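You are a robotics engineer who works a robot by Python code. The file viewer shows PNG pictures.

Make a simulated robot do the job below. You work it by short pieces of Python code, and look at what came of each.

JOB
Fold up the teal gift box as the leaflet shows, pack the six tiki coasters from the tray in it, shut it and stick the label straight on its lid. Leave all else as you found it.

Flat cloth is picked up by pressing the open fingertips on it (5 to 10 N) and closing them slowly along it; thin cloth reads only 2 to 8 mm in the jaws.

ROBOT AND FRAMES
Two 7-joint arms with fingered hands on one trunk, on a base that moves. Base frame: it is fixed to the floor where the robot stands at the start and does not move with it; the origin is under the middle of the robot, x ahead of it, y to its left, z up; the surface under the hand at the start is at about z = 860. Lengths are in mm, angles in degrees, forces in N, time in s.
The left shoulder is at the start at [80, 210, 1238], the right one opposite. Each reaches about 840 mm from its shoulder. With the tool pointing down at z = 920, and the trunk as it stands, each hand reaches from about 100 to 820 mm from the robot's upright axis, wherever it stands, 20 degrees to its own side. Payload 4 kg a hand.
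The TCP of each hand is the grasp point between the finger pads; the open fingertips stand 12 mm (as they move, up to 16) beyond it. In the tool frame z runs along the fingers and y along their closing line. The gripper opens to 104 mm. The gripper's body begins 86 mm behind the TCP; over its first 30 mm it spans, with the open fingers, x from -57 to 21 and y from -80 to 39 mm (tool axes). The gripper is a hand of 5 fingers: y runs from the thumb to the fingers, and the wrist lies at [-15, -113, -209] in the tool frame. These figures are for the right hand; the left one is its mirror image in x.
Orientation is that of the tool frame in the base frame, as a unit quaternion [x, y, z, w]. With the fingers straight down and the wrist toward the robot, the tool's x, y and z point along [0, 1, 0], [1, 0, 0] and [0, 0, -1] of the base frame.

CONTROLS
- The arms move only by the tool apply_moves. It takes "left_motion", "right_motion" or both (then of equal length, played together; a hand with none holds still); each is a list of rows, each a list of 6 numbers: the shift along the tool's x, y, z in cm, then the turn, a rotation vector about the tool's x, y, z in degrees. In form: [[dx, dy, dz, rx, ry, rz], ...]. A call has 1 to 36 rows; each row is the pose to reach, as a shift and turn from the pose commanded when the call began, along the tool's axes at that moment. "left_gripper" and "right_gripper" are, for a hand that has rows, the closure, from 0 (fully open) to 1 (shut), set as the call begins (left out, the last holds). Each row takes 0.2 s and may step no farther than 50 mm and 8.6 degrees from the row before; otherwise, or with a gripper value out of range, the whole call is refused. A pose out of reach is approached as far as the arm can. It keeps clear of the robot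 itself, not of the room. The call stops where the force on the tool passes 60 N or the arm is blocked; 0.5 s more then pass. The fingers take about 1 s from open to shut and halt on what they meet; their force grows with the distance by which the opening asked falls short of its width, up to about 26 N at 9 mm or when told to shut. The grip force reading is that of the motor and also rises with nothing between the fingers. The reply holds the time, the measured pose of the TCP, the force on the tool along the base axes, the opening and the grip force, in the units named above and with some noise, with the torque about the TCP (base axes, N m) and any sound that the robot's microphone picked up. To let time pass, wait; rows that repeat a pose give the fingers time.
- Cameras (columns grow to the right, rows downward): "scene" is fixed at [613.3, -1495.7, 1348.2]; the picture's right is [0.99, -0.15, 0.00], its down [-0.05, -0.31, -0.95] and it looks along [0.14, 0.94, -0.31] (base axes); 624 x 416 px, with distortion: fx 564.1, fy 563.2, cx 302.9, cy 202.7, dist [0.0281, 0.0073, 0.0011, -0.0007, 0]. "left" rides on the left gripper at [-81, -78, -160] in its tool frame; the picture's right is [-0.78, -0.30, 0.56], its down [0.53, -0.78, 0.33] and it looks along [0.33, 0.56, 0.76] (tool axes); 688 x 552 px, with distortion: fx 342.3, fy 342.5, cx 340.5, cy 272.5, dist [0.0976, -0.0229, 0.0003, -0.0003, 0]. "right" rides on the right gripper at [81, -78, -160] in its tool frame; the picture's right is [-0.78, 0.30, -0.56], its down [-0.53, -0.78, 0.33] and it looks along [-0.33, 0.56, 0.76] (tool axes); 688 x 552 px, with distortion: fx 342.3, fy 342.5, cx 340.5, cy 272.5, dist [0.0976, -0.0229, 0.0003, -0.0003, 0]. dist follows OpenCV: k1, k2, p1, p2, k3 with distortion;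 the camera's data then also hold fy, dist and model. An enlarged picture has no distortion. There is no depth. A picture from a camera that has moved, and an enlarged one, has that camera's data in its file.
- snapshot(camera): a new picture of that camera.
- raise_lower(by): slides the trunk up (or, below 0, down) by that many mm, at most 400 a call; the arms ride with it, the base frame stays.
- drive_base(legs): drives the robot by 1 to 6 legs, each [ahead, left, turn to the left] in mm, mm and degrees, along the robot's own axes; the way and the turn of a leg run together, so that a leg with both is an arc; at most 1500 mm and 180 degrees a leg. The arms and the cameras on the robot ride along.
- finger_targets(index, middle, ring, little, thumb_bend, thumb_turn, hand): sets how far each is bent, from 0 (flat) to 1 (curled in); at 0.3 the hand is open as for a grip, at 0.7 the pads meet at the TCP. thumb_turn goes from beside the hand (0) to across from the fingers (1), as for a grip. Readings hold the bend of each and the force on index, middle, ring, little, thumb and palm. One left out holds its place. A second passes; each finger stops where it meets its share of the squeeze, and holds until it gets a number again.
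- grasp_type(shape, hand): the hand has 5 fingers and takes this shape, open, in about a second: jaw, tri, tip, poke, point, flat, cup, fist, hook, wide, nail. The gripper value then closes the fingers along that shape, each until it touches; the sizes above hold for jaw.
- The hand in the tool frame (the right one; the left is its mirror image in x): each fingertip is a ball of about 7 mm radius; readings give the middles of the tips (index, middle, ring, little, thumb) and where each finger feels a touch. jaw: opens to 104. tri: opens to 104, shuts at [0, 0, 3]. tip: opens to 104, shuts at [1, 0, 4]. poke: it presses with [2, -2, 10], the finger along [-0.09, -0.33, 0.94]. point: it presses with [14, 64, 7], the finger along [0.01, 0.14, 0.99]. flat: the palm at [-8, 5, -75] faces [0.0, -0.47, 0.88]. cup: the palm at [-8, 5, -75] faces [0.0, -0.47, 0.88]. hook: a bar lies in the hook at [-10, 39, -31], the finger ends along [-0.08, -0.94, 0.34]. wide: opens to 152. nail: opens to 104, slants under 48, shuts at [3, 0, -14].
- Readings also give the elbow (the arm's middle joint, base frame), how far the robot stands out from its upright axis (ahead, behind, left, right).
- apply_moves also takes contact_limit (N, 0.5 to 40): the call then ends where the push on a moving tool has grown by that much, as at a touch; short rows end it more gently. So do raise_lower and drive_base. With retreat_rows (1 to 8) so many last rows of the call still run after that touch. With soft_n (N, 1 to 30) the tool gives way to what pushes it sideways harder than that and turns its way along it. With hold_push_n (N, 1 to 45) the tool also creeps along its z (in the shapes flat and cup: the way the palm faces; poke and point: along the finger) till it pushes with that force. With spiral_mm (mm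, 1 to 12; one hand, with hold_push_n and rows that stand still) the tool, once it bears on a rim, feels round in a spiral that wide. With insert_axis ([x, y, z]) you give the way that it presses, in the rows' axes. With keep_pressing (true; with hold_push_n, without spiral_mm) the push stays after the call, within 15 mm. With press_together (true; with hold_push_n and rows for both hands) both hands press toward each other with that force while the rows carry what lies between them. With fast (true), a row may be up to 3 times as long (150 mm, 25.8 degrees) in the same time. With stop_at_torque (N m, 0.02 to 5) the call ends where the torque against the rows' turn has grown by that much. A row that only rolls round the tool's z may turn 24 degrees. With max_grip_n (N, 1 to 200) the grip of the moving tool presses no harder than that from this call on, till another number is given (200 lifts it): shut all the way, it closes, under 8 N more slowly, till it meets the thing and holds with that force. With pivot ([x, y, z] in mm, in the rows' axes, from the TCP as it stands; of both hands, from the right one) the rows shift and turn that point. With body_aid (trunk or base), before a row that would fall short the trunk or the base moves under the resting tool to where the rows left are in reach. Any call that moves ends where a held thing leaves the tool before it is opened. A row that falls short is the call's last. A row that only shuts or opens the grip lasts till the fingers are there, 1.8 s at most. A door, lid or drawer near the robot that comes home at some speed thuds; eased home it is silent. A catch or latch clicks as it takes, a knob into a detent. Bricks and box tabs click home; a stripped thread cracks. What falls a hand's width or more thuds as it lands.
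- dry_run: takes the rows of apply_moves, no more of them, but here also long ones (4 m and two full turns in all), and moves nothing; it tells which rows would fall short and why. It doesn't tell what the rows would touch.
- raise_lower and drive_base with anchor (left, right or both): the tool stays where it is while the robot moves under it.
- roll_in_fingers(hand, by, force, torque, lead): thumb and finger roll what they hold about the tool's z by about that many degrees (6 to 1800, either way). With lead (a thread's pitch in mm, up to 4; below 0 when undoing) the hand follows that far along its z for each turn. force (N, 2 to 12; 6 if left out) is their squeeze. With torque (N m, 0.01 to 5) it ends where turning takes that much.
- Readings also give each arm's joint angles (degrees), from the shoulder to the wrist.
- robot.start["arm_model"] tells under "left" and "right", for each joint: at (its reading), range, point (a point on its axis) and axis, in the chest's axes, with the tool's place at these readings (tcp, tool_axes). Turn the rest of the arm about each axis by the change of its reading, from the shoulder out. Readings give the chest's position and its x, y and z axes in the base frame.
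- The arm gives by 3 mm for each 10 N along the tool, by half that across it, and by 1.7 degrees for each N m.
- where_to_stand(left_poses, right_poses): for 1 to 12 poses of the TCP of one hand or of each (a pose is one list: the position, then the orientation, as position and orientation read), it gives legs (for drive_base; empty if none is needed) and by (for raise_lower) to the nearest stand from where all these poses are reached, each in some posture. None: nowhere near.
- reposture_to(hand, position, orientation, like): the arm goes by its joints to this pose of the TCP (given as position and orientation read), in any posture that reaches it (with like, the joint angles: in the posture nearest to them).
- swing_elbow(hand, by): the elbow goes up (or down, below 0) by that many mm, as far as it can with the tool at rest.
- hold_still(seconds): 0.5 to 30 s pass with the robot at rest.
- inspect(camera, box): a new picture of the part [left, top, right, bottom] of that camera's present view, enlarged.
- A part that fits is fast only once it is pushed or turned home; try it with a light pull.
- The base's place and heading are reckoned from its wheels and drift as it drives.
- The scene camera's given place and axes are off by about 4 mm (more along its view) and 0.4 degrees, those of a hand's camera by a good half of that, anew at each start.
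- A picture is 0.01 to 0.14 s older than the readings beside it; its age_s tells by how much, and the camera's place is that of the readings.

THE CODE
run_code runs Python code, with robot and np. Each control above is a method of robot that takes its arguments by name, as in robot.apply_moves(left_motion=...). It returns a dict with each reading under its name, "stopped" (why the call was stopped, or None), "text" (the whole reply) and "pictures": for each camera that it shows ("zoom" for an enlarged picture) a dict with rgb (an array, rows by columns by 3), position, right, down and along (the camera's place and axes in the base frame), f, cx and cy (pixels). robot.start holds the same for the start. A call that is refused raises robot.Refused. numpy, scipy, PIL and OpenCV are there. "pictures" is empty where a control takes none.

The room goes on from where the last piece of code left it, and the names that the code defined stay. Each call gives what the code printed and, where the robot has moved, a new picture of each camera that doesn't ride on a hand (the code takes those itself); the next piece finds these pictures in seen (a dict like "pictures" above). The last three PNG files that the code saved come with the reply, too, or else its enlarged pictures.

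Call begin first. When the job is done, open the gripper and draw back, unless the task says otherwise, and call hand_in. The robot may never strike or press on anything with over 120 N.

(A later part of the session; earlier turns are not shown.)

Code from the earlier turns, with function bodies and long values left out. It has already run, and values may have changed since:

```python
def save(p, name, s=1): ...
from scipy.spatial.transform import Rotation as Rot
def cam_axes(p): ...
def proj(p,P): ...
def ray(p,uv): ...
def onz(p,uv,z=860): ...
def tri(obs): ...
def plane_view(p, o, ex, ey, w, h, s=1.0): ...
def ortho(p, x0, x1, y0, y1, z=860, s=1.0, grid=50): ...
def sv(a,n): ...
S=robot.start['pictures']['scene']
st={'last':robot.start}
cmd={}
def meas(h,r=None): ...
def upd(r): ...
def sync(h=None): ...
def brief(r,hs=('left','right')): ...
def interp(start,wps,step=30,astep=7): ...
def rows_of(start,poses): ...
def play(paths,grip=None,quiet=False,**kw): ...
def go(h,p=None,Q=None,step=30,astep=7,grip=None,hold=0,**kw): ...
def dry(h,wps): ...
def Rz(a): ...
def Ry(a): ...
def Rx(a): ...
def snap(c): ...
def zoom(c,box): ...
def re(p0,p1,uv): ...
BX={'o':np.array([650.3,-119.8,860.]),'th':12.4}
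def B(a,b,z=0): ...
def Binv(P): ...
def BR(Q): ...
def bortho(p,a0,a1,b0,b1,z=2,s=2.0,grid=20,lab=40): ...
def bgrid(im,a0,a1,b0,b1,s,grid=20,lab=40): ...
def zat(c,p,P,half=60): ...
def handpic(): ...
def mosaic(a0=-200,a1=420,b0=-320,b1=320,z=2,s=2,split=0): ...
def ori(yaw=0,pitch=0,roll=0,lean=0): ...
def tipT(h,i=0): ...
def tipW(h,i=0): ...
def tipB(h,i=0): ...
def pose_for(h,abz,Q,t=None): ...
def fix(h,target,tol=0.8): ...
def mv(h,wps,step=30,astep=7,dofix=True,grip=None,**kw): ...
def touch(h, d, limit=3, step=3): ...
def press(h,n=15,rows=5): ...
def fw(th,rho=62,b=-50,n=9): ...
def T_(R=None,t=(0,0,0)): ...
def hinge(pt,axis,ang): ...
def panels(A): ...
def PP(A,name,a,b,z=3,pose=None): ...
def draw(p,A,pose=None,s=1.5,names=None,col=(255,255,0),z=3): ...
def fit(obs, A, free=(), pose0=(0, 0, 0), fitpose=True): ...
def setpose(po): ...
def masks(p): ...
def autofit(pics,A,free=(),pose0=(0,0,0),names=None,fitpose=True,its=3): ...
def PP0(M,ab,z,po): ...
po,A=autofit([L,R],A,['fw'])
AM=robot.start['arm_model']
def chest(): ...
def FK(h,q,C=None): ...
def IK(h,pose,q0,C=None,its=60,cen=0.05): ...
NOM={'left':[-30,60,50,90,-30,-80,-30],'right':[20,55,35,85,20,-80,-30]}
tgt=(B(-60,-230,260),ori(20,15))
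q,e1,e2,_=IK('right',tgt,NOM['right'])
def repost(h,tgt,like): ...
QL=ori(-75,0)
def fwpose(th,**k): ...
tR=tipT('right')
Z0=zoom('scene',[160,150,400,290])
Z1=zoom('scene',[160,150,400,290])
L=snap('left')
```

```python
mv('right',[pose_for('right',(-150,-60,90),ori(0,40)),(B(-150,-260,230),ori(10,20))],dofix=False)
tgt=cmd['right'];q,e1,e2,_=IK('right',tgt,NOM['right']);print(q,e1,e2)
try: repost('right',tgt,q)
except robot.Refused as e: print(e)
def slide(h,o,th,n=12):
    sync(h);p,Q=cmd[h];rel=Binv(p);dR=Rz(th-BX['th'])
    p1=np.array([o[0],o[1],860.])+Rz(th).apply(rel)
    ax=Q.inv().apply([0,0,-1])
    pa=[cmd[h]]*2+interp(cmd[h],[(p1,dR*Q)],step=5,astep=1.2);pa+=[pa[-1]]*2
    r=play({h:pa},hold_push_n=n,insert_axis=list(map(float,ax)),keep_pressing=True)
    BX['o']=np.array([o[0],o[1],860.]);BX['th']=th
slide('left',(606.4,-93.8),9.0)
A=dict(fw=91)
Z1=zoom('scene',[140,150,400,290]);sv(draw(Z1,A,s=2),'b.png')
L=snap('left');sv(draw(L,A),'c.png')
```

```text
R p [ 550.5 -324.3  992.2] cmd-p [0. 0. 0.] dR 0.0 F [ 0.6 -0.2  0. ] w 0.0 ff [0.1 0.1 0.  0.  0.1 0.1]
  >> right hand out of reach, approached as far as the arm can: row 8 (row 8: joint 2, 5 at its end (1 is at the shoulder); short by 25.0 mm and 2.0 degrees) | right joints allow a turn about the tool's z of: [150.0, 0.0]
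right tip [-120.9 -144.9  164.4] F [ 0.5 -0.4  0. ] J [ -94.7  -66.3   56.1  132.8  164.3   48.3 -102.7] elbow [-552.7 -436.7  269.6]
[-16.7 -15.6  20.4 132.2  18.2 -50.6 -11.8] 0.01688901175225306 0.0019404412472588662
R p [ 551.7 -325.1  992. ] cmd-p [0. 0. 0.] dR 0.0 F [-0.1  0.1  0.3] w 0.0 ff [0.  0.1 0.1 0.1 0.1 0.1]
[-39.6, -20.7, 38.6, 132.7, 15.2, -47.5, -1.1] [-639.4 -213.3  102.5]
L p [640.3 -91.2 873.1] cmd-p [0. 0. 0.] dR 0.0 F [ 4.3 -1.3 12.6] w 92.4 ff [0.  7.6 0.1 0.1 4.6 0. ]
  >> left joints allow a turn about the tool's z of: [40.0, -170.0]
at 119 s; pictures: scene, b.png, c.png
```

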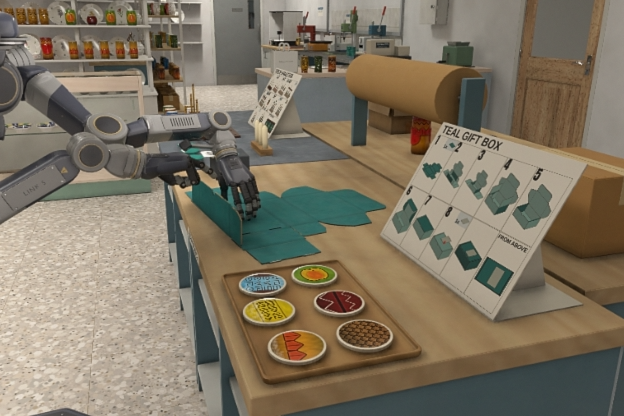

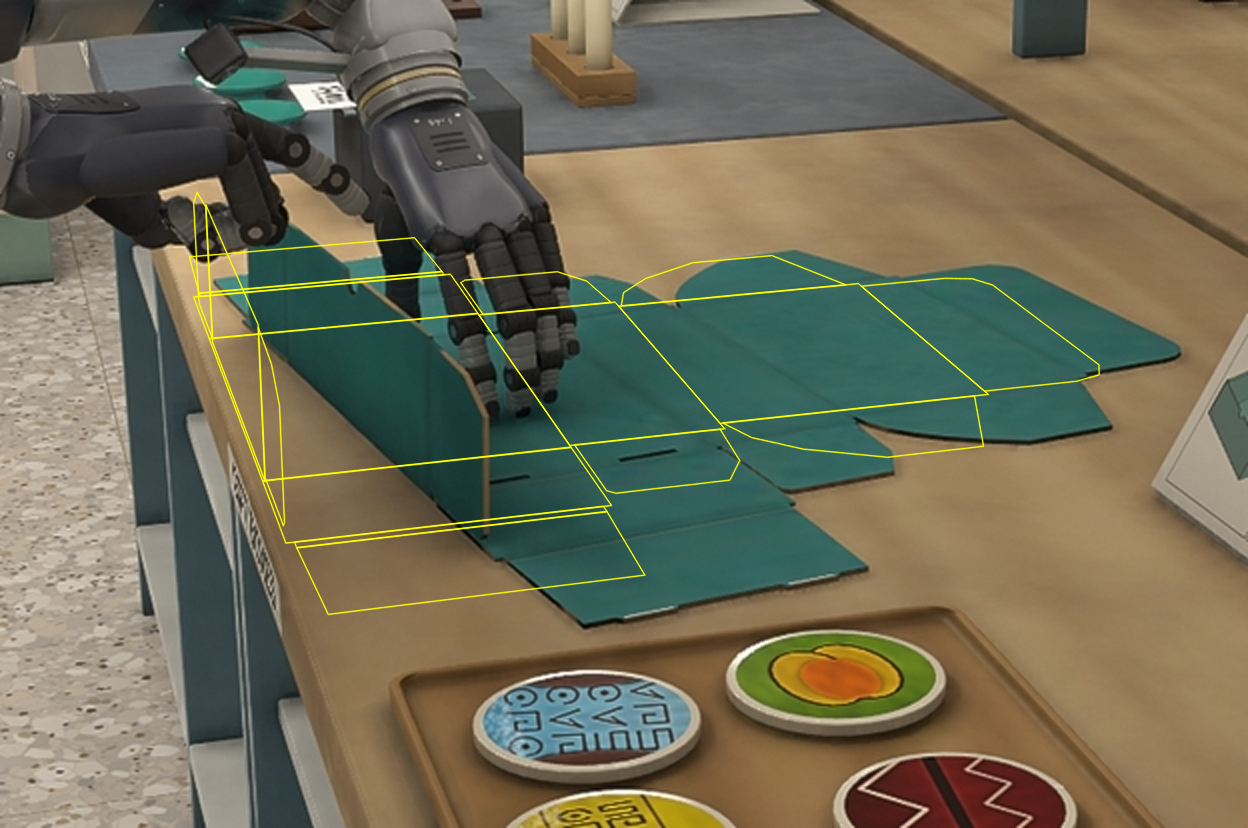

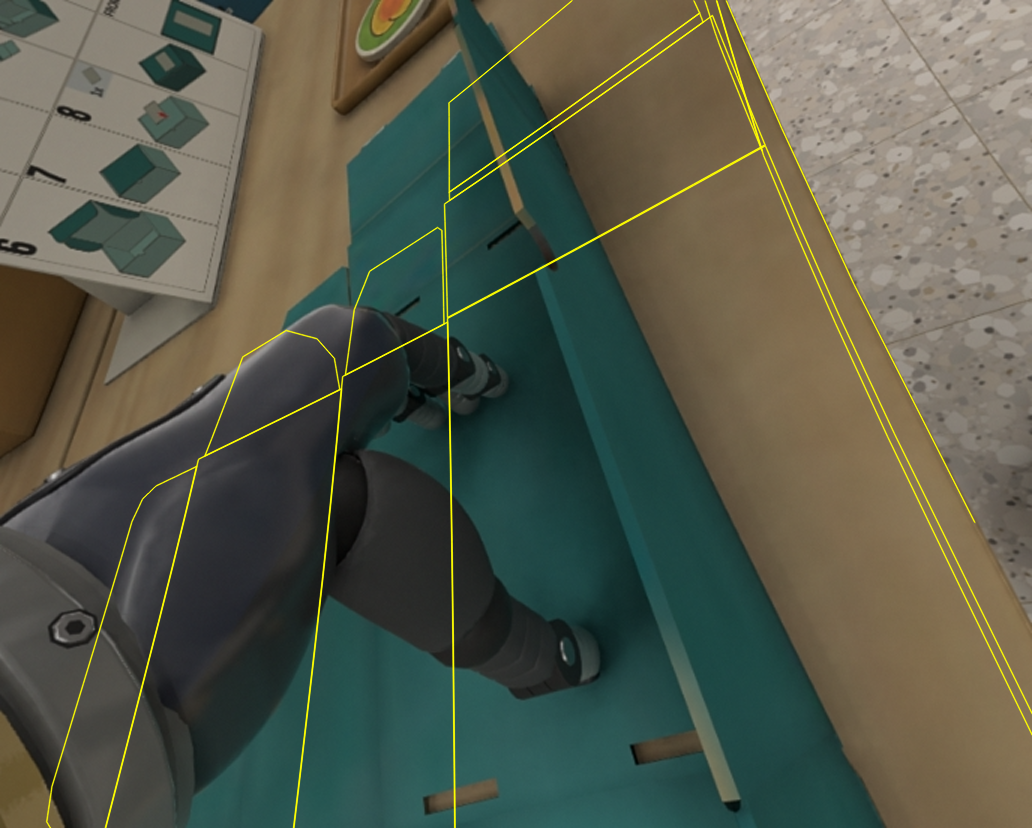

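```python
BX['o']=np.array([664.1,-114.8,860.]);BX['th']=18.41
sync()
mv('right',[(B(-60,-260,200),ori(10,20))],dofix=False)
mv('left',[(cmd['left'][0]+[0,0,110],cmd['left'][1]),(B(-60,120,200),ori(-20,10))],dofix=False)
L=snap('left');R=snap('right')
po,A=autofit([L,R],A,['fw']);setpose(po)
sv(draw(L,A),'a.png');sv(draw(R,A),'b.png')
```

```text
right tip [  -6.8 -233.6  221.8] F [-0.3 -0.8  0.2] J [-14.5  42.5  46.1 106.6  11.2 -96.7 -44.8] elbow [-344.4 -114.9  149.5]
left tip [ -7.9  94.9 201.2] F [-0.6  0.1 -0.3] J [-60.   66.1  70.8 110.9 -35.2 -86.7 -50.4] elbow [-397.     4.3  254. ]
pose [ 0.4 -0.  -0. ] {'fw': 67.7} n [154, 158] med 1.16
BX {'o': array([ 664.5, -114.7,  860. ]), 'th': np.float64(18.372568671161524)}
at 127 s; pictures: scene, a.png, b.png
```

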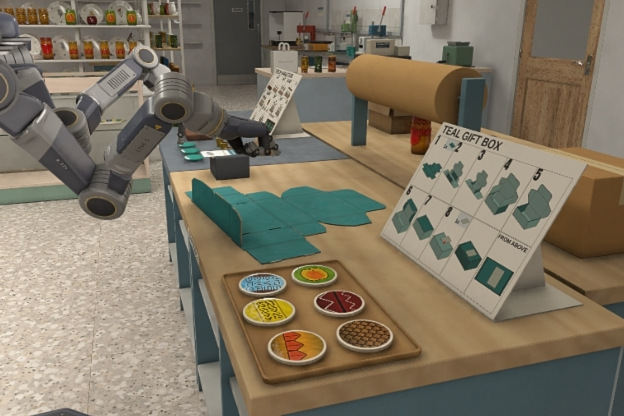

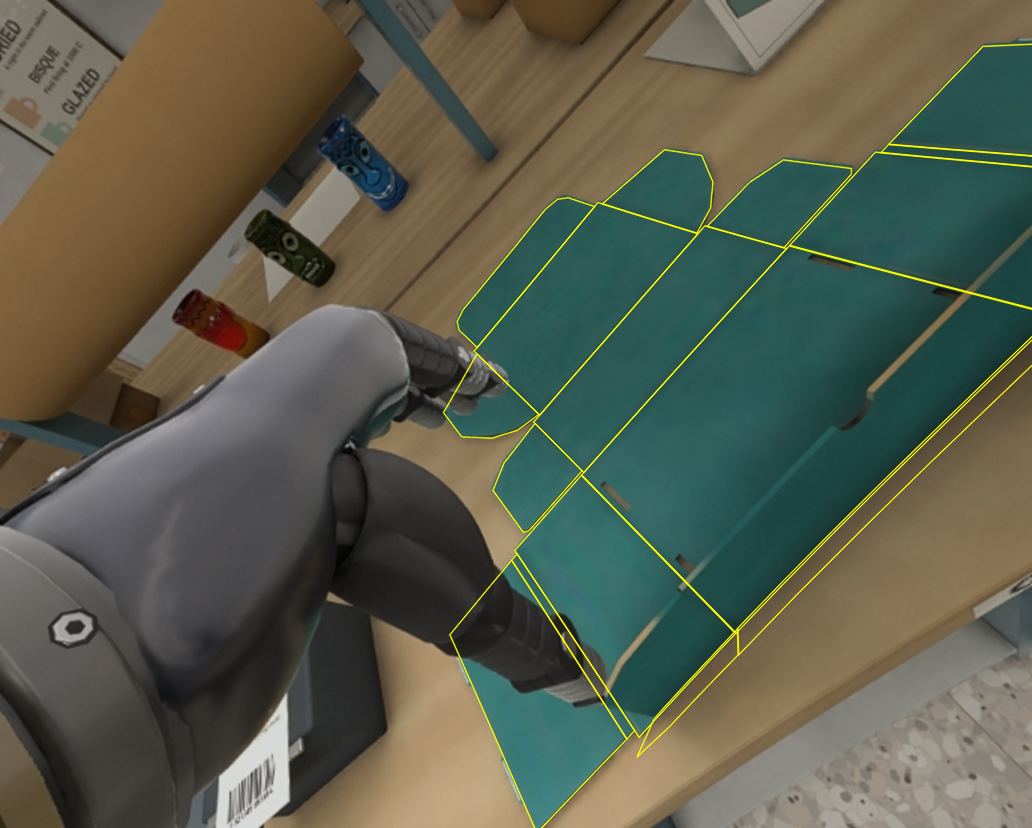

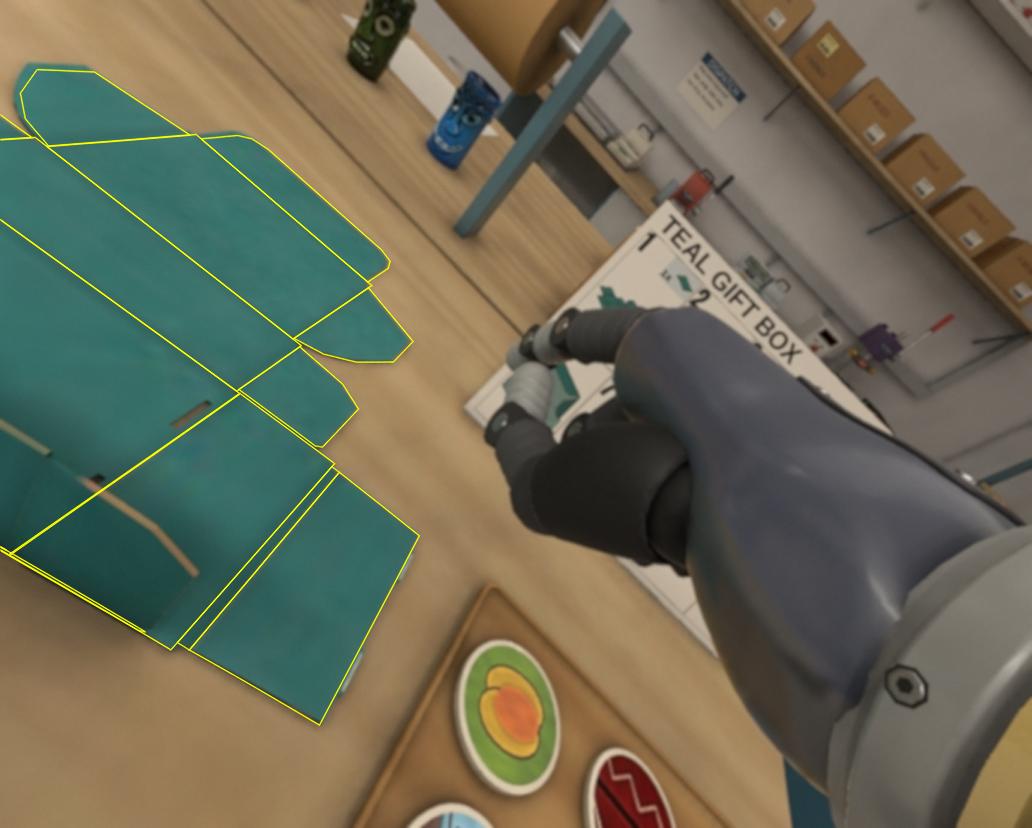

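```python
A['fw']=91
QL=ori(0,0)
mv('left',[(B(-77,35,130),QL)],grip=0.55)
mv('left',[(B(-77,35,50),QL)],step=15)
r=go('left',grip=1.0,hold=6,max_grip_n=8)
print(r['left_fingertips'])
def carry(h,o,th,dz=0):
    sync(h);p,Q=cmd[h];rel=Binv(p);dR=Rz(th-BX['th'])
    p1=np.array([o[0],o[1],860.+dz])+Rz(th).apply(rel)
    pa=interp(cmd[h],[(p1,dR*Q)],step=5,astep=0.8);pa+=[pa[-1]]*2
    r=play({h:pa})
    BX['o']=np.array([o[0],o[1],860.]);BX['th']=th
carry('left',(606.4,-93.8),9.0)
Z1=zoom('scene',[140,150,400,290]);sv(draw(Z1,A,s=2),'b.png')
L=snap('left');sv(draw(L,A),'c.png')
```

```text
left tip [-48.3  27.7 125.9] F [-0.6  0.2  0.9] J [-76.1  62.7  73.1  97.4 -59.  -71.6  -7.7] elbow [-472.3   -2.3  237.7]
left tip [-47.2  28.5  45.6] F [ 0.1 -0.9  1. ] J [-79.   54.1  81.5  93.  -52.1 -61.5  -3.7] elbow [-485.8   18.   201.6]
L p [ 580.6 -105.9  909.1] cmd-p [-0.1 -0.1  0.2] dR 0.0 F [ 0.1 -1.   0.2] w 0.2 ff [4.5 0.1 2.1 0.5 6.9 0.1]
  >> left joints allow a turn about the tool's z of: [190.0, -140.0]
[[-5.7, 3.1, 4.5], [10.3, 4.7, 2.8], [28.5, 3.0, 1.3], [42.9, 3.6, -12.3], [0.7, -9.6, 3.5]]
L p [526.1 -74.3 910.8] cmd-p [-1.   2.8 -1.7] dR 0.6 F [ 0.4 -0.3 -0.4] w 0.1 ff [6.3 0.  0.4 0.  6.5 0. ]
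  >> left joints allow a turn about the tool's z of: [150.0, -180.0]
at 141 s; pictures: scene, b.png, c.png
```

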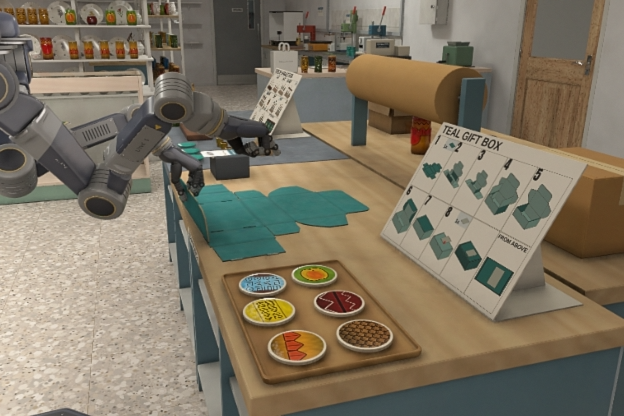

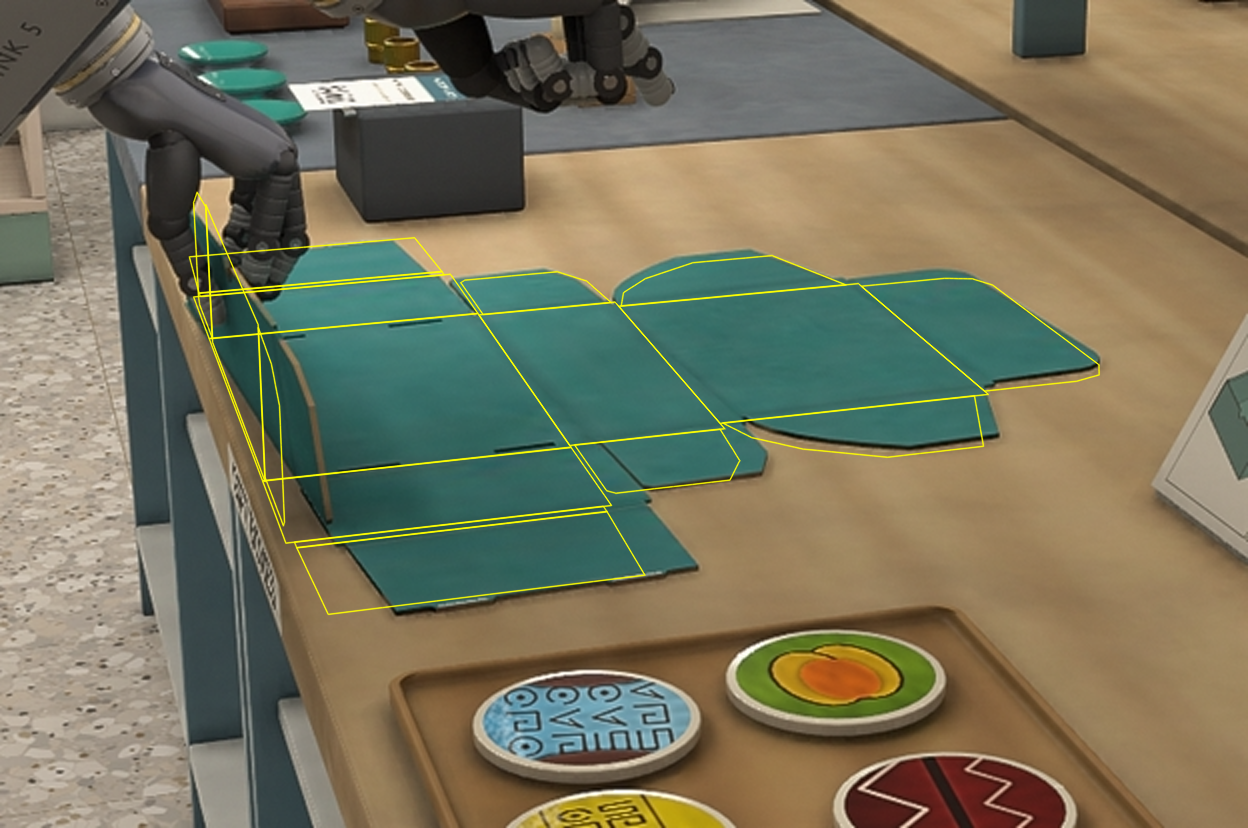

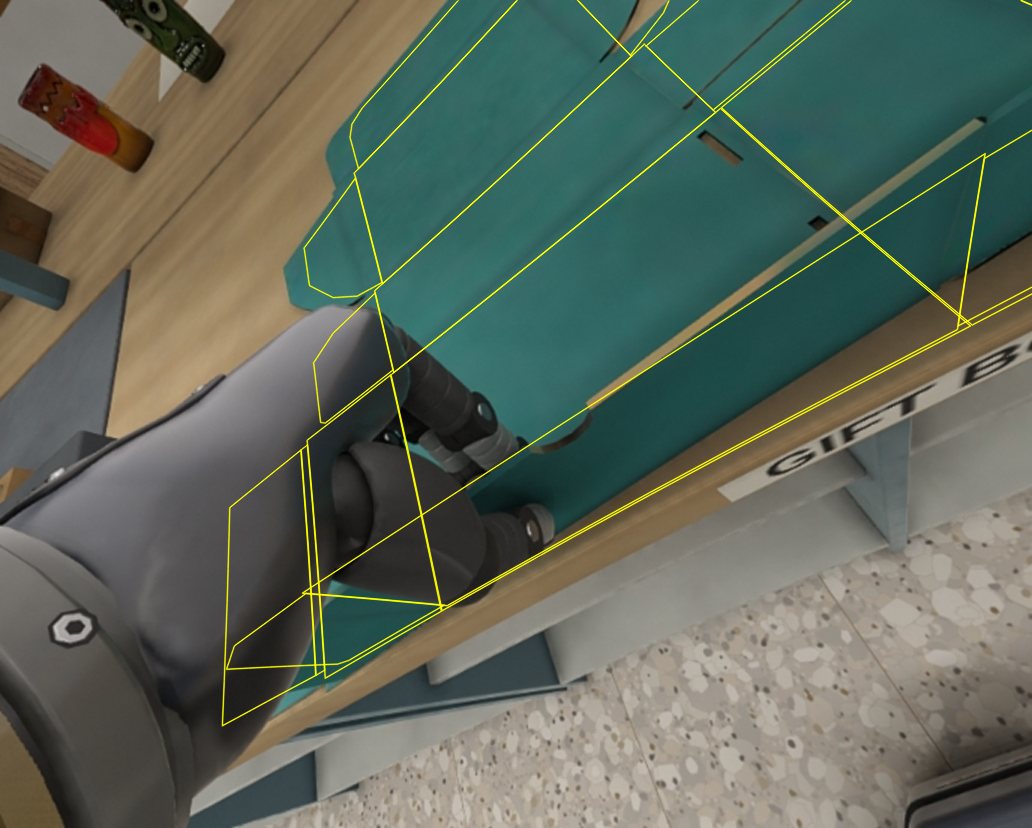

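```python
r=go('left',grip=0.6,hold=4,max_grip_n=200)
BX['th']=13.0;BX['o']=np.array([608,-92,860.])
mv('left',[(cmd['left'][0]+[0,0,90],cmd['left'][1]),(B(0,150,220),ori(-20,0))],dofix=False,grip=None)
r=go('left',grip=0.0,hold=3)
r=upd(robot.drive_base(legs=[[70,20,0]]));sync();print(r['stopped'],r['robot x, y, heading'],r['stands out'])
r=upd(robot.grasp_type(shape='nail',hand='right'))
mv('left',[(B(-20,150,220),ori(-20,0))],dofix=False)
mv('right',[(B(0,-190,220),ori(10,0))],dofix=False,grip=0.75)
r=go('right',hold=3);print(r['right_bend'],r['right_fingertips'])
L=snap('left');R=snap('right')
FLAT=['sl','sr','il','ir','ebl','ebr','dl','dr','tuck','lid']
po,A=autofit([L,R],A,names=FLAT);setpose(po)
sv(draw(L,A),'a.png');sv(draw(R,A),'b.png')
r=upd(robot.finger_targets(hand='right',thumb_bend=0.3,thumb_turn=0.2));print(r['right_bend'],r['right_fingertips'])
p,Q=meas('right');save(zat('scene',S,p+Q.apply([0,0,-40]),52),'c.png',1.5)
```

```text
L p [526.1 -74.5 910.9] cmd-p [-1.   3.  -1.8] dR 0.5 F [ 0.  -0.6  0.7] w 39.9 ff [0.  0.1 0.  0.  0.1 0. ]
  >> left joints allow a turn about the tool's z of: [150.0, -180.0]
left tip [ 25.7 135.1 215.4] F [ 0.9 -0.4 -0.2] J [ -39.4   74.2   64.6   98.   -40.6 -100.7  -59.6] elbow [-252.   -18.8  292.3]
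L p [ 575.7   54.2 1079. ] cmd-p [-1.4 -0.   1. ] dR 0.4 F [0.7 0.2 0. ] w 103.9 ff [0.1 0.  0.1 0.  0.1 0. ]
  >> left joints allow a turn about the tool's z of: [120.0, -160.0]
None [146.8, -213.1, 12.8] [622.0, 270.0, 300.0, 382.0]
left tip [ 35.3 124.6 217.9] F [ 0.3 -1.1 -0.3] J [ -52.5   75.4   68.6  117.9  -48.2 -105.4  -68. ] elbow [-234.9  -43.8  300.4]
right tip [  16.1 -184.7  233.1] F [0.6 0.3 0.1] J [ 51.3  70.9 -65.2 116.1  55.1 -92.8  40.2] elbow [-234.1 -454.1  275.3]
R p [ 648.8 -275.9 1078.4] cmd-p [ 1.9 -1.2  1.6] dR 0.2 F [0.2 0.7 0.2] w 26.6 ff [0.  0.  0.  0.1 0.  0.1]
  >> right joints allow a turn about the tool's z of: [130.0, -200.0]
[0.71, 0.93, 0.95, 0.96, 0.5, 1.0] [[2.4, 19.2, -13.9], [-9.6, -4.2, -46.9], [-24.4, -7.0, -56.1], [-36.4, -8.2, -62.1], [3.0, -20.5, -15.5]]
pose [3.6 2.7 0.3] {} n [135, 141] med 1.44
BX {'o': array([610.9, -88.6, 860. ]), 'th': np.float64(13.32913397796414)}
[0.71, 0.93, 0.95, 0.96, 0.33, 0.95] [[2.4, 19.2, -13.9], [-9.6, -4.2, -46.9], [-24.4, -7.0, -56.1], [-36.4, -8.2, -62.1], [16.0, -51.1, 1.9]]
at 160 s; pictures: scene, a.png, b.png, c.png
```

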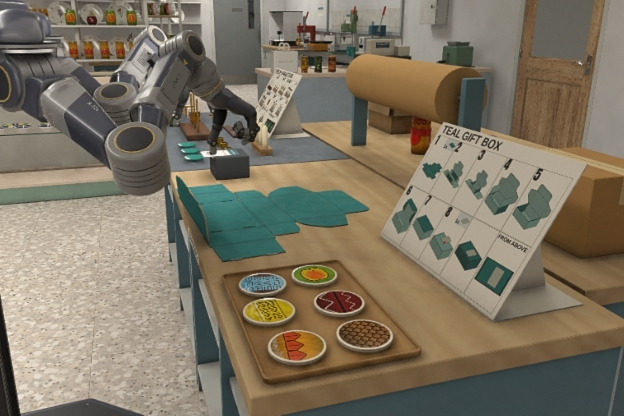

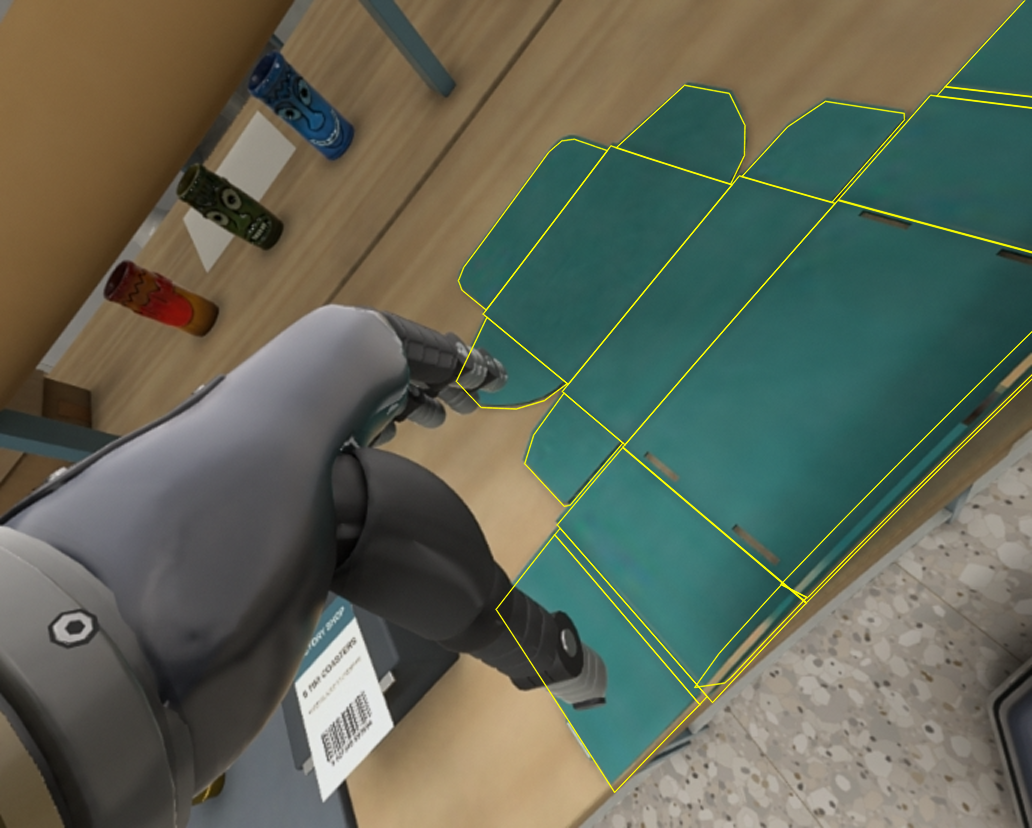

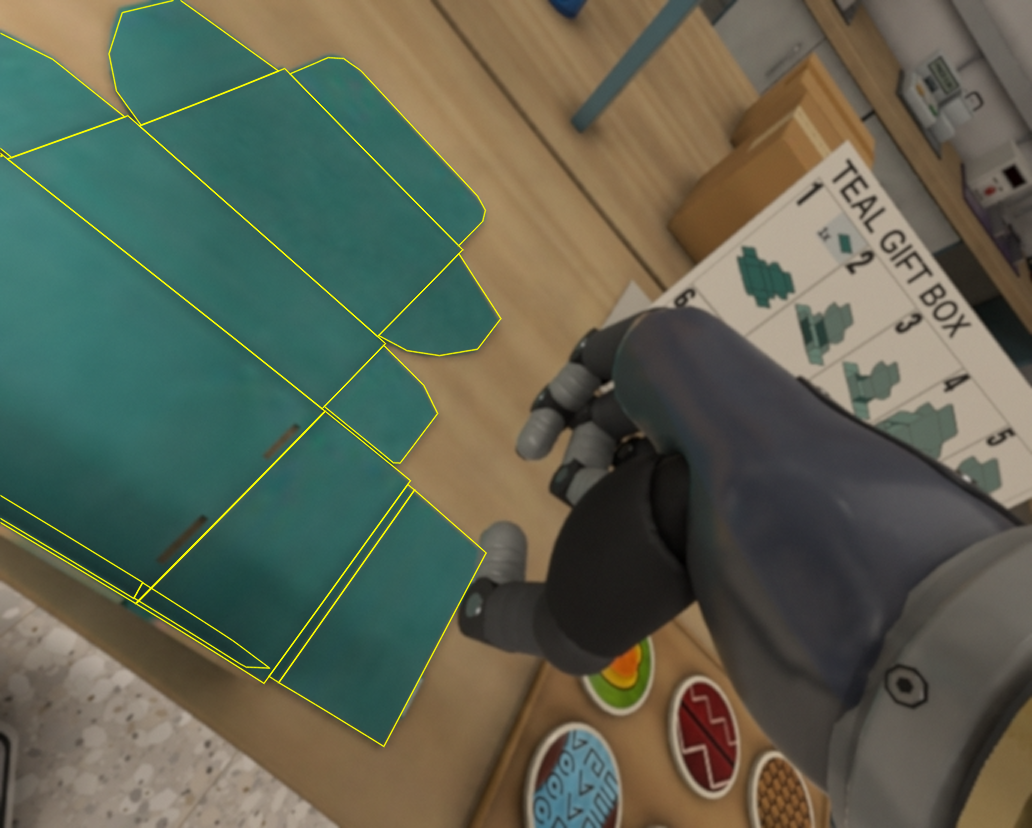

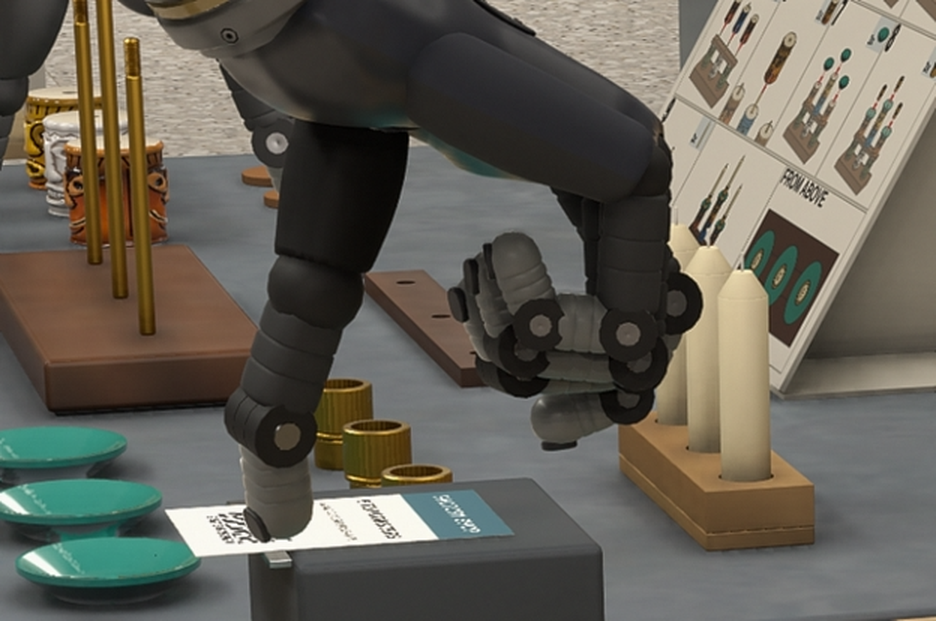

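```python
r=upd(robot.hold_still(seconds=1));print(r['right_bend'],r['right_fingertips'])
r=upd(robot.finger_targets(hand='right',thumb_turn=0.2));print(r['right_bend'],r['right_fingertips'])
r=upd(robot.hold_still(seconds=1));print(r['right_bend'],r['right_fingertips'])
p,Q=meas('right');save(zat('scene',S,p+Q.apply([0,0,-40]),52),'c.png',1.5);save(snap('right'),'R.png')
```

```text
[0.71, 0.93, 0.95, 0.96, 0.34, 0.69] [[2.4, 19.2, -13.9], [-9.6, -4.2, -46.9], [-24.4, -7.0, -56.1], [-36.4, -8.2, -62.1], [45.2, -60.7, -5.0]]
[0.71, 0.93, 0.95, 0.96, 0.33, 0.33] [[2.4, 19.2, -13.9], [-9.6, -4.2, -46.9], [-24.4, -7.0, -56.1], [-36.4, -8.2, -62.1], [90.2, -47.7, -39.1]]
[0.71, 0.93, 0.95, 0.96, 0.34, 0.2] [[2.4, 19.2, -13.9], [-9.6, -4.2, -46.9], [-24.4, -7.0, -56.1], [-36.4, -8.2, -62.1], [99.8, -41.9, -54.6]]
at 163 s; pictures: scene, c.png, R.png
```

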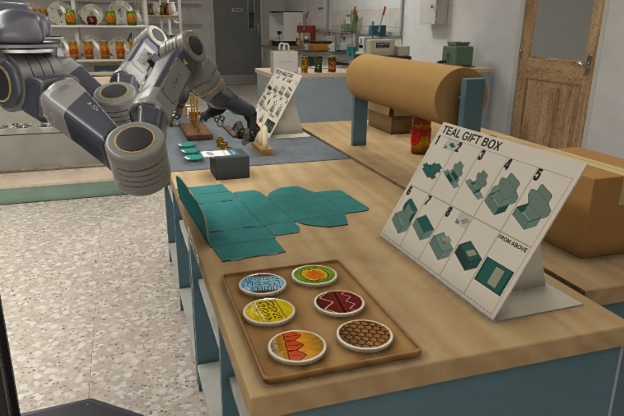

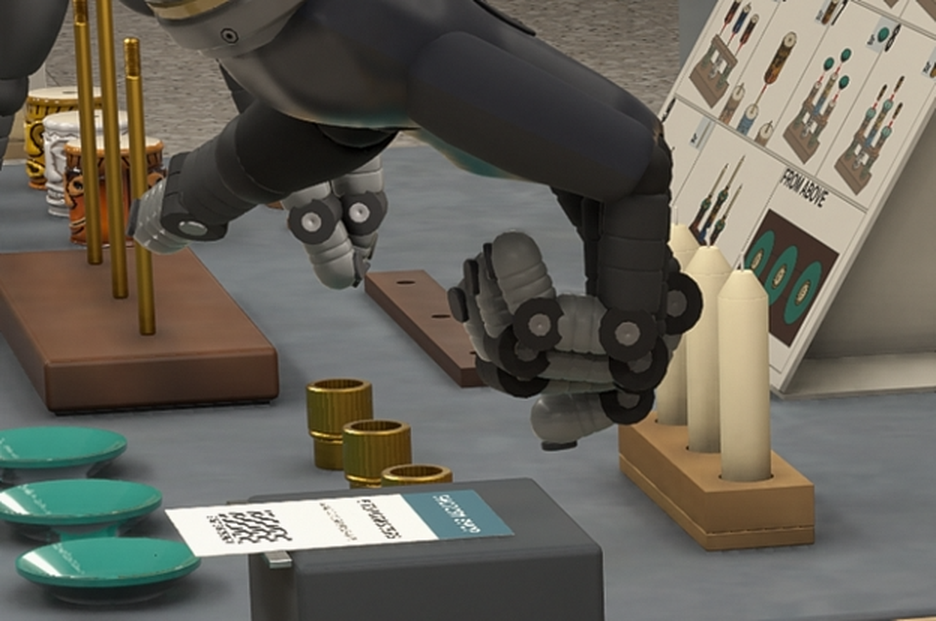

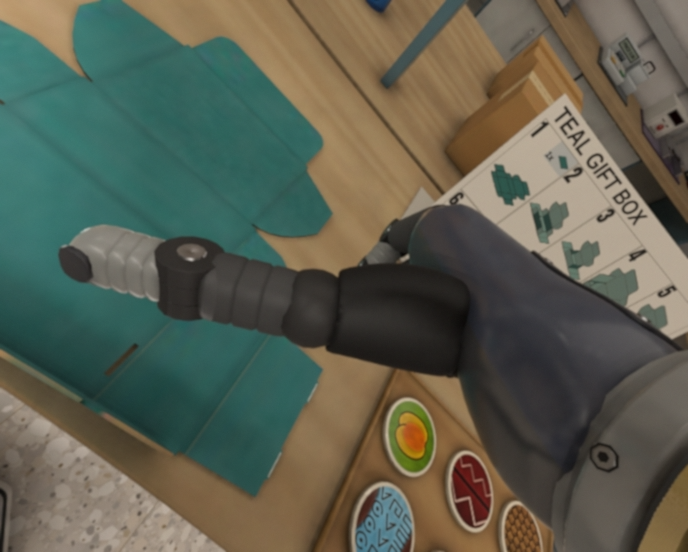

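```python
r=upd(robot.finger_targets(hand='right',thumb_turn=1.0));r=upd(robot.hold_still(seconds=1.5))
r=upd(robot.finger_targets(hand='right',thumb_bend=1.0));r=upd(robot.hold_still(seconds=1.5));print(r['right_bend'],r['right_fingertips'])
sync()
QL=ori(-75,0)
print(dry('left',[(B(-20,0,140),QL),(B(-20,0,15),QL)]))
tR=tipT('right');QR=ori(0,8)
print(dry('right',[pose_for('right',(310,-135,60),QR),pose_for('right',(310,-135,8),QR)]))
print(Binv(st['last']['chest position']))
```

```text
[0.65, 0.93, 0.95, 0.96, 0.88, 1.0] [[1.1, 26.7, -14.1], [-9.0, -2.8, -48.0], [-24.4, -7.0, -56.1], [-36.4, -8.2, -62.1], [8.3, 20.2, -13.9]]
every row is in reach
left fingertips at the last pose, as now bent (base frame): [[614.0, -148.0, 871.0], [629.0, -140.0, 870.0], [645.0, -133.0, 874.0], [654.0, -121.0, 891.0], [563.0, -41.0, 872.0]]
every row is in reach
right fingertips at the last pose, as now bent (base frame): [[945.0, -152.0, 869.0], [914.0, -170.0, 899.0], [912.0, -185.0, 906.0], [913.0, -197.0, 912.0], [936.0, -147.0, 868.0]]
[-474.2  -13.1  383.4]
at 169 s; pictures: scene
```

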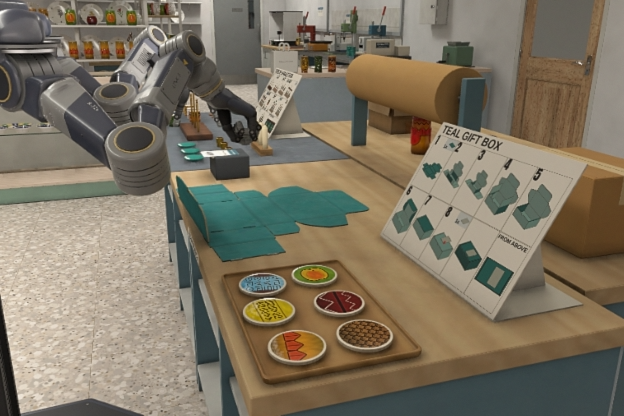

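```python
r=upd(robot.grasp_type(shape='nail',hand='right'))
r=go('right',grip=0.75,hold=8,quiet=True);print(r['right_bend'],r['right_fingertips'])
r=upd(robot.finger_targets(hand='right',thumb_bend=0.0));r=upd(robot.hold_still(seconds=1.5));print(r['right_bend'],r['right_fingertips'])
p,Q=meas('right');save(zat('scene',S,p+Q.apply([0,-20,-40]),52),'c.png',1.5);save(snap('right'),'R.png')
```

```text
[0.71, 0.93, 0.95, 0.96, 0.5, 1.0] [[2.6, 20.3, -13.8], [-9.6, -3.6, -46.8], [-24.8, -6.8, -55.7], [-36.4, -8.2, -62.1], [2.3, -20.7, -14.9]]
[0.71, 0.93, 0.95, 0.96, 0.0, 1.0] [[2.6, 20.3, -13.8], [-9.6, -3.6, -46.8], [-24.8, -6.8, -55.7], [-36.4, -8.2, -62.1], [-16.4, -76.1, -9.1]]
at 175 s; pictures: scene, c.png, R.png
```

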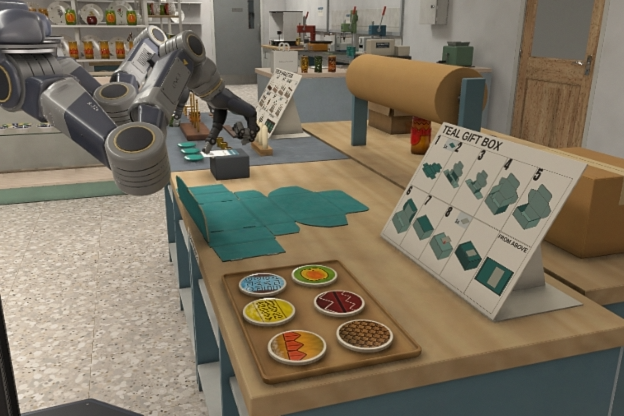

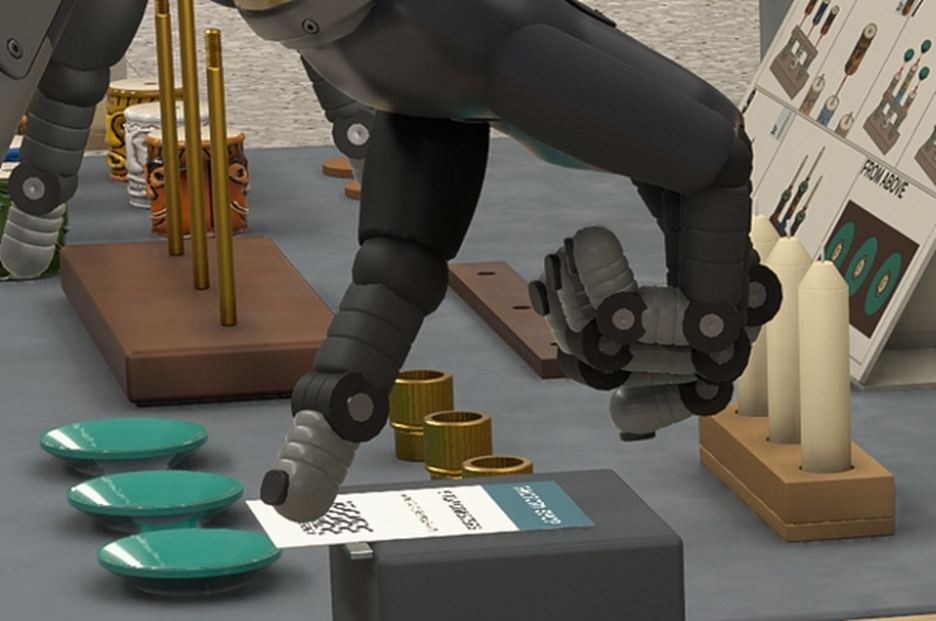

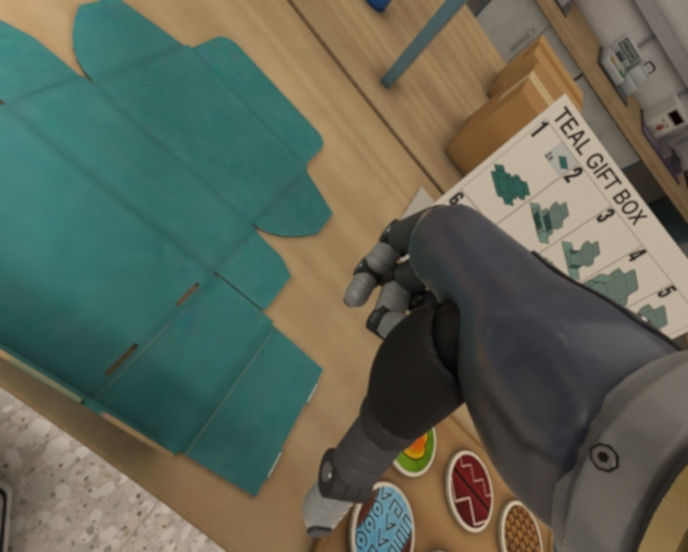

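```python
r=upd(robot.finger_targets(hand='right',thumb_bend=0.3,thumb_turn=0.2));r=upd(robot.hold_still(seconds=2.5));print(r['right_fingertips'])
sync()
mv('left',[(B(-20,0,140),QL),(B(-20,0,30),QL)])
r=touch('left',[0,0,-25],3)
r=press('left',25)
print([tipB('left',i) for i in range(5)])
tR=tipT('right');QR=ori(0,6)
mv('right',[pose_for('right',(150,-170,150),QR),pose_for('right',(312,-135,60),QR),pose_for('right',(312,-135,22),QR)])
r=touch('right',[0,0,-20],2,step=2)
p,Q=meas('right');save(zat('scene',S,tipW('right'),52),'c.png',1.5);R=snap('right');sv(draw(R,A),'b.png')
```

```text
[[2.6, 20.3, -13.8], [-9.6, -3.6, -46.8], [-24.8, -6.8, -55.7], [-36.0, -8.2, -61.6], [99.5, -42.5, -53.6]]
left tip [ -8.7 -60.8  26.4] F [ 0.3 -0.4 -0.7] J [ -61.6   66.6   96.8   90.4  -30.7  -94.6 -106.4] elbow [-287.5  -57.8  265. ]
L p [592.  -95.1 874.5] cmd-p [0. 0. 0.] dR 0.0 F [ 0.7  0.3 -0.1] w 103.9 ff [0.  0.  0.  0.  0.1 0. ]
STOPPED: stopped in row 7 (left hand): the force on the tool changed by as much as was asked; the commanded pose now lies on the row's line, as far along as the tool got
  >> left joints allow a turn about the tool's z of: [100.0, -70.0] | stopped in row 7 (left hand): the force on the tool changed by as much as was asked; the commanded pose now lies on the row's line, as far along as the tool got
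left touch tip [-10.1 -60.5  11.4]
L p [591.5 -96.  870.7] cmd-p [0. 0. 0.] dR 0.0 F [-5.   2.6 25.9] w 103.0 ff [ 0.1 19.2  0.   0.1  7.   0. ]
  >> left joints allow a turn about the tool's z of: [100.0, -70.0]
tip [-10.6 -61.3   9.4]
[array([-10.6, -61.3,   9.4]), array([  5.2, -57. ,   9.3]), array([ 22.7, -53.8,  13.2]), array([ 33.6, -42.8,  29.4]), array([-36.5,  56.6,   6.8])]
right tip [ 311.7 -136.2   20.3] F [ 0.9 -0.9  0.3] J [ -0.3  68.9 -64.9  15.2  43.7 -34.9  24.3] elbow [-122.9 -241.9  264.7]
R p [ 926.9 -155.4  851.3] cmd-p [0. 0. 0.] dR 0.0 F [0.  0.3 1.1] w 106.7 ff [0.8 0.1 0.  0.  0.  0. ]
STOPPED: stopped in row 9 (right hand): the force on the tool changed by as much as was asked; the commanded pose now lies on the row's line, as far along as the tool got
  >> right joints allow a turn about the tool's z of: [10.0, 0.0] | stopped in row 9 (right hand): the force on the tool changed by as much as was asked; the commanded pose now lies on the row's line, as far along as the tool got
right touch tip [ 310.8 -135.3    7.2]
at 195 s; pictures: scene, c.png, b.png
```

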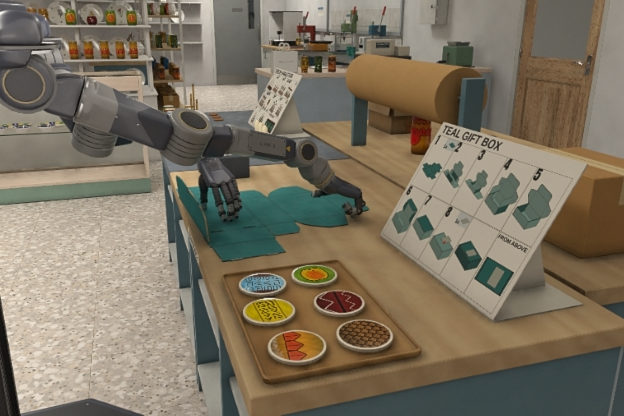

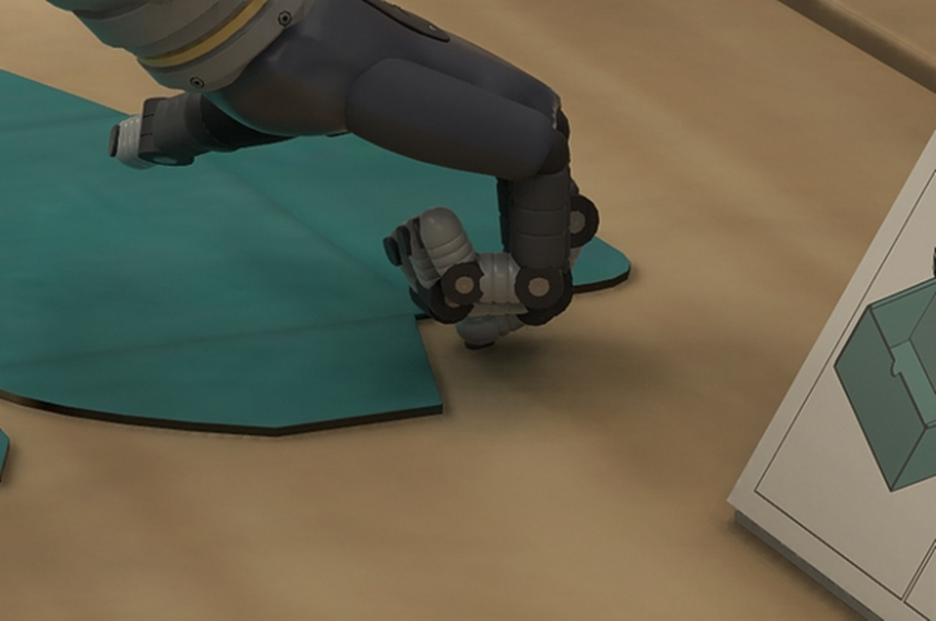

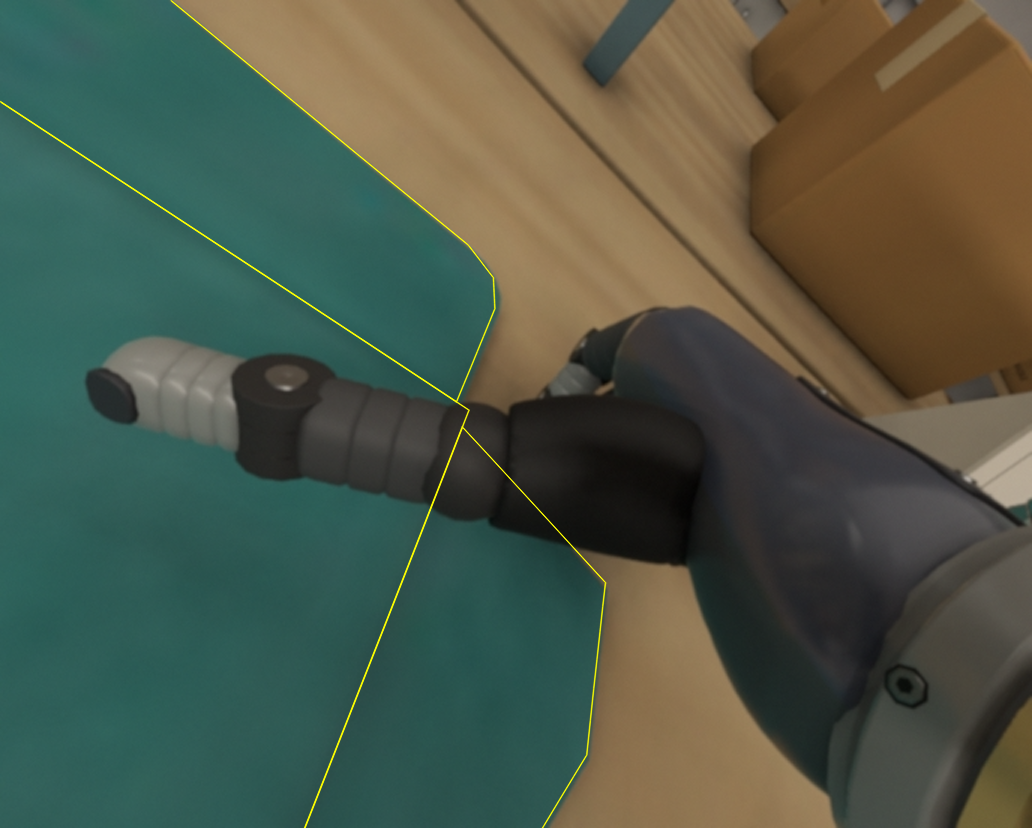

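```python
def nudge(h,d,hold=2,**kw):
    p,Q=cmd[h];t=(p+Rz(BX['th']).apply(d),Q)
    return play({h:interp(cmd[h],[t],step=kw.pop('step',4))+[t]*hold},quiet=True,**kw)
def FB(h): return Rz(-BX['th']).apply(st['last'][h+'_ft_force'])
r=nudge('right',[0,0,-0.5])
for i in range(12):
    r=nudge('right',[-2.5,0,0])
    print(tipB('right'),FB('right'),r['right_finger forces'][:2],tipT('right'))
    if r['right_finger forces'][0]>7 or tipB('right')[0]<285: break
save(zat('scene',S,tipW('right'),52),'c.png',1.5)
```

```text
[ 309.6 -136.     9.2] [0.9 0.9 3.2] [3.0, 0.0] [  1.5  20.2 -15.4]
[ 308.5 -135.9    6.8] [ 1.8 -1.1  2.4] [3.5, 0.0] [  2.2  19.8 -13.8]
[ 303.1 -136.4    7. ] [ 1.6 -0.6  3. ] [3.3, 0.1] [  2.2  19.8 -13.8]
[ 301.8 -135.1    7.4] [-0.5  0.6  2.9] [2.8, 0.0] [  2.7  20.2 -14.3]
[ 298.4 -136.7    8. ] [1.4 0.5 2.9] [2.5, 0.1] [  2.7  20.2 -14.3]
[ 296.4 -136.9    7.7] [ 1.2 -0.4  3.1] [4.0, 0.0] [  2.   20.9 -14.2]
[ 297.7 -136.9    8.7] [3.2 0.2 3.9] [5.0, 0.1] [  1.5  22.4 -13.1]
[ 297.3 -137.3    8.7] [ 4.4 -0.2  3.8] [5.8, 0.1] [  1.8  24.1 -13.1]
[ 296.1 -136.9    8.3] [7.4 0.6 3. ] [7.0, 0.0] [  2.4  25.1 -12.1]
[ 296.  -136.1    8.8] [ 7.6 -0.7  2.2] [8.9, 0.0] [  1.3  26.5 -11.9]
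at 206 s; pictures: scene, c.png
```

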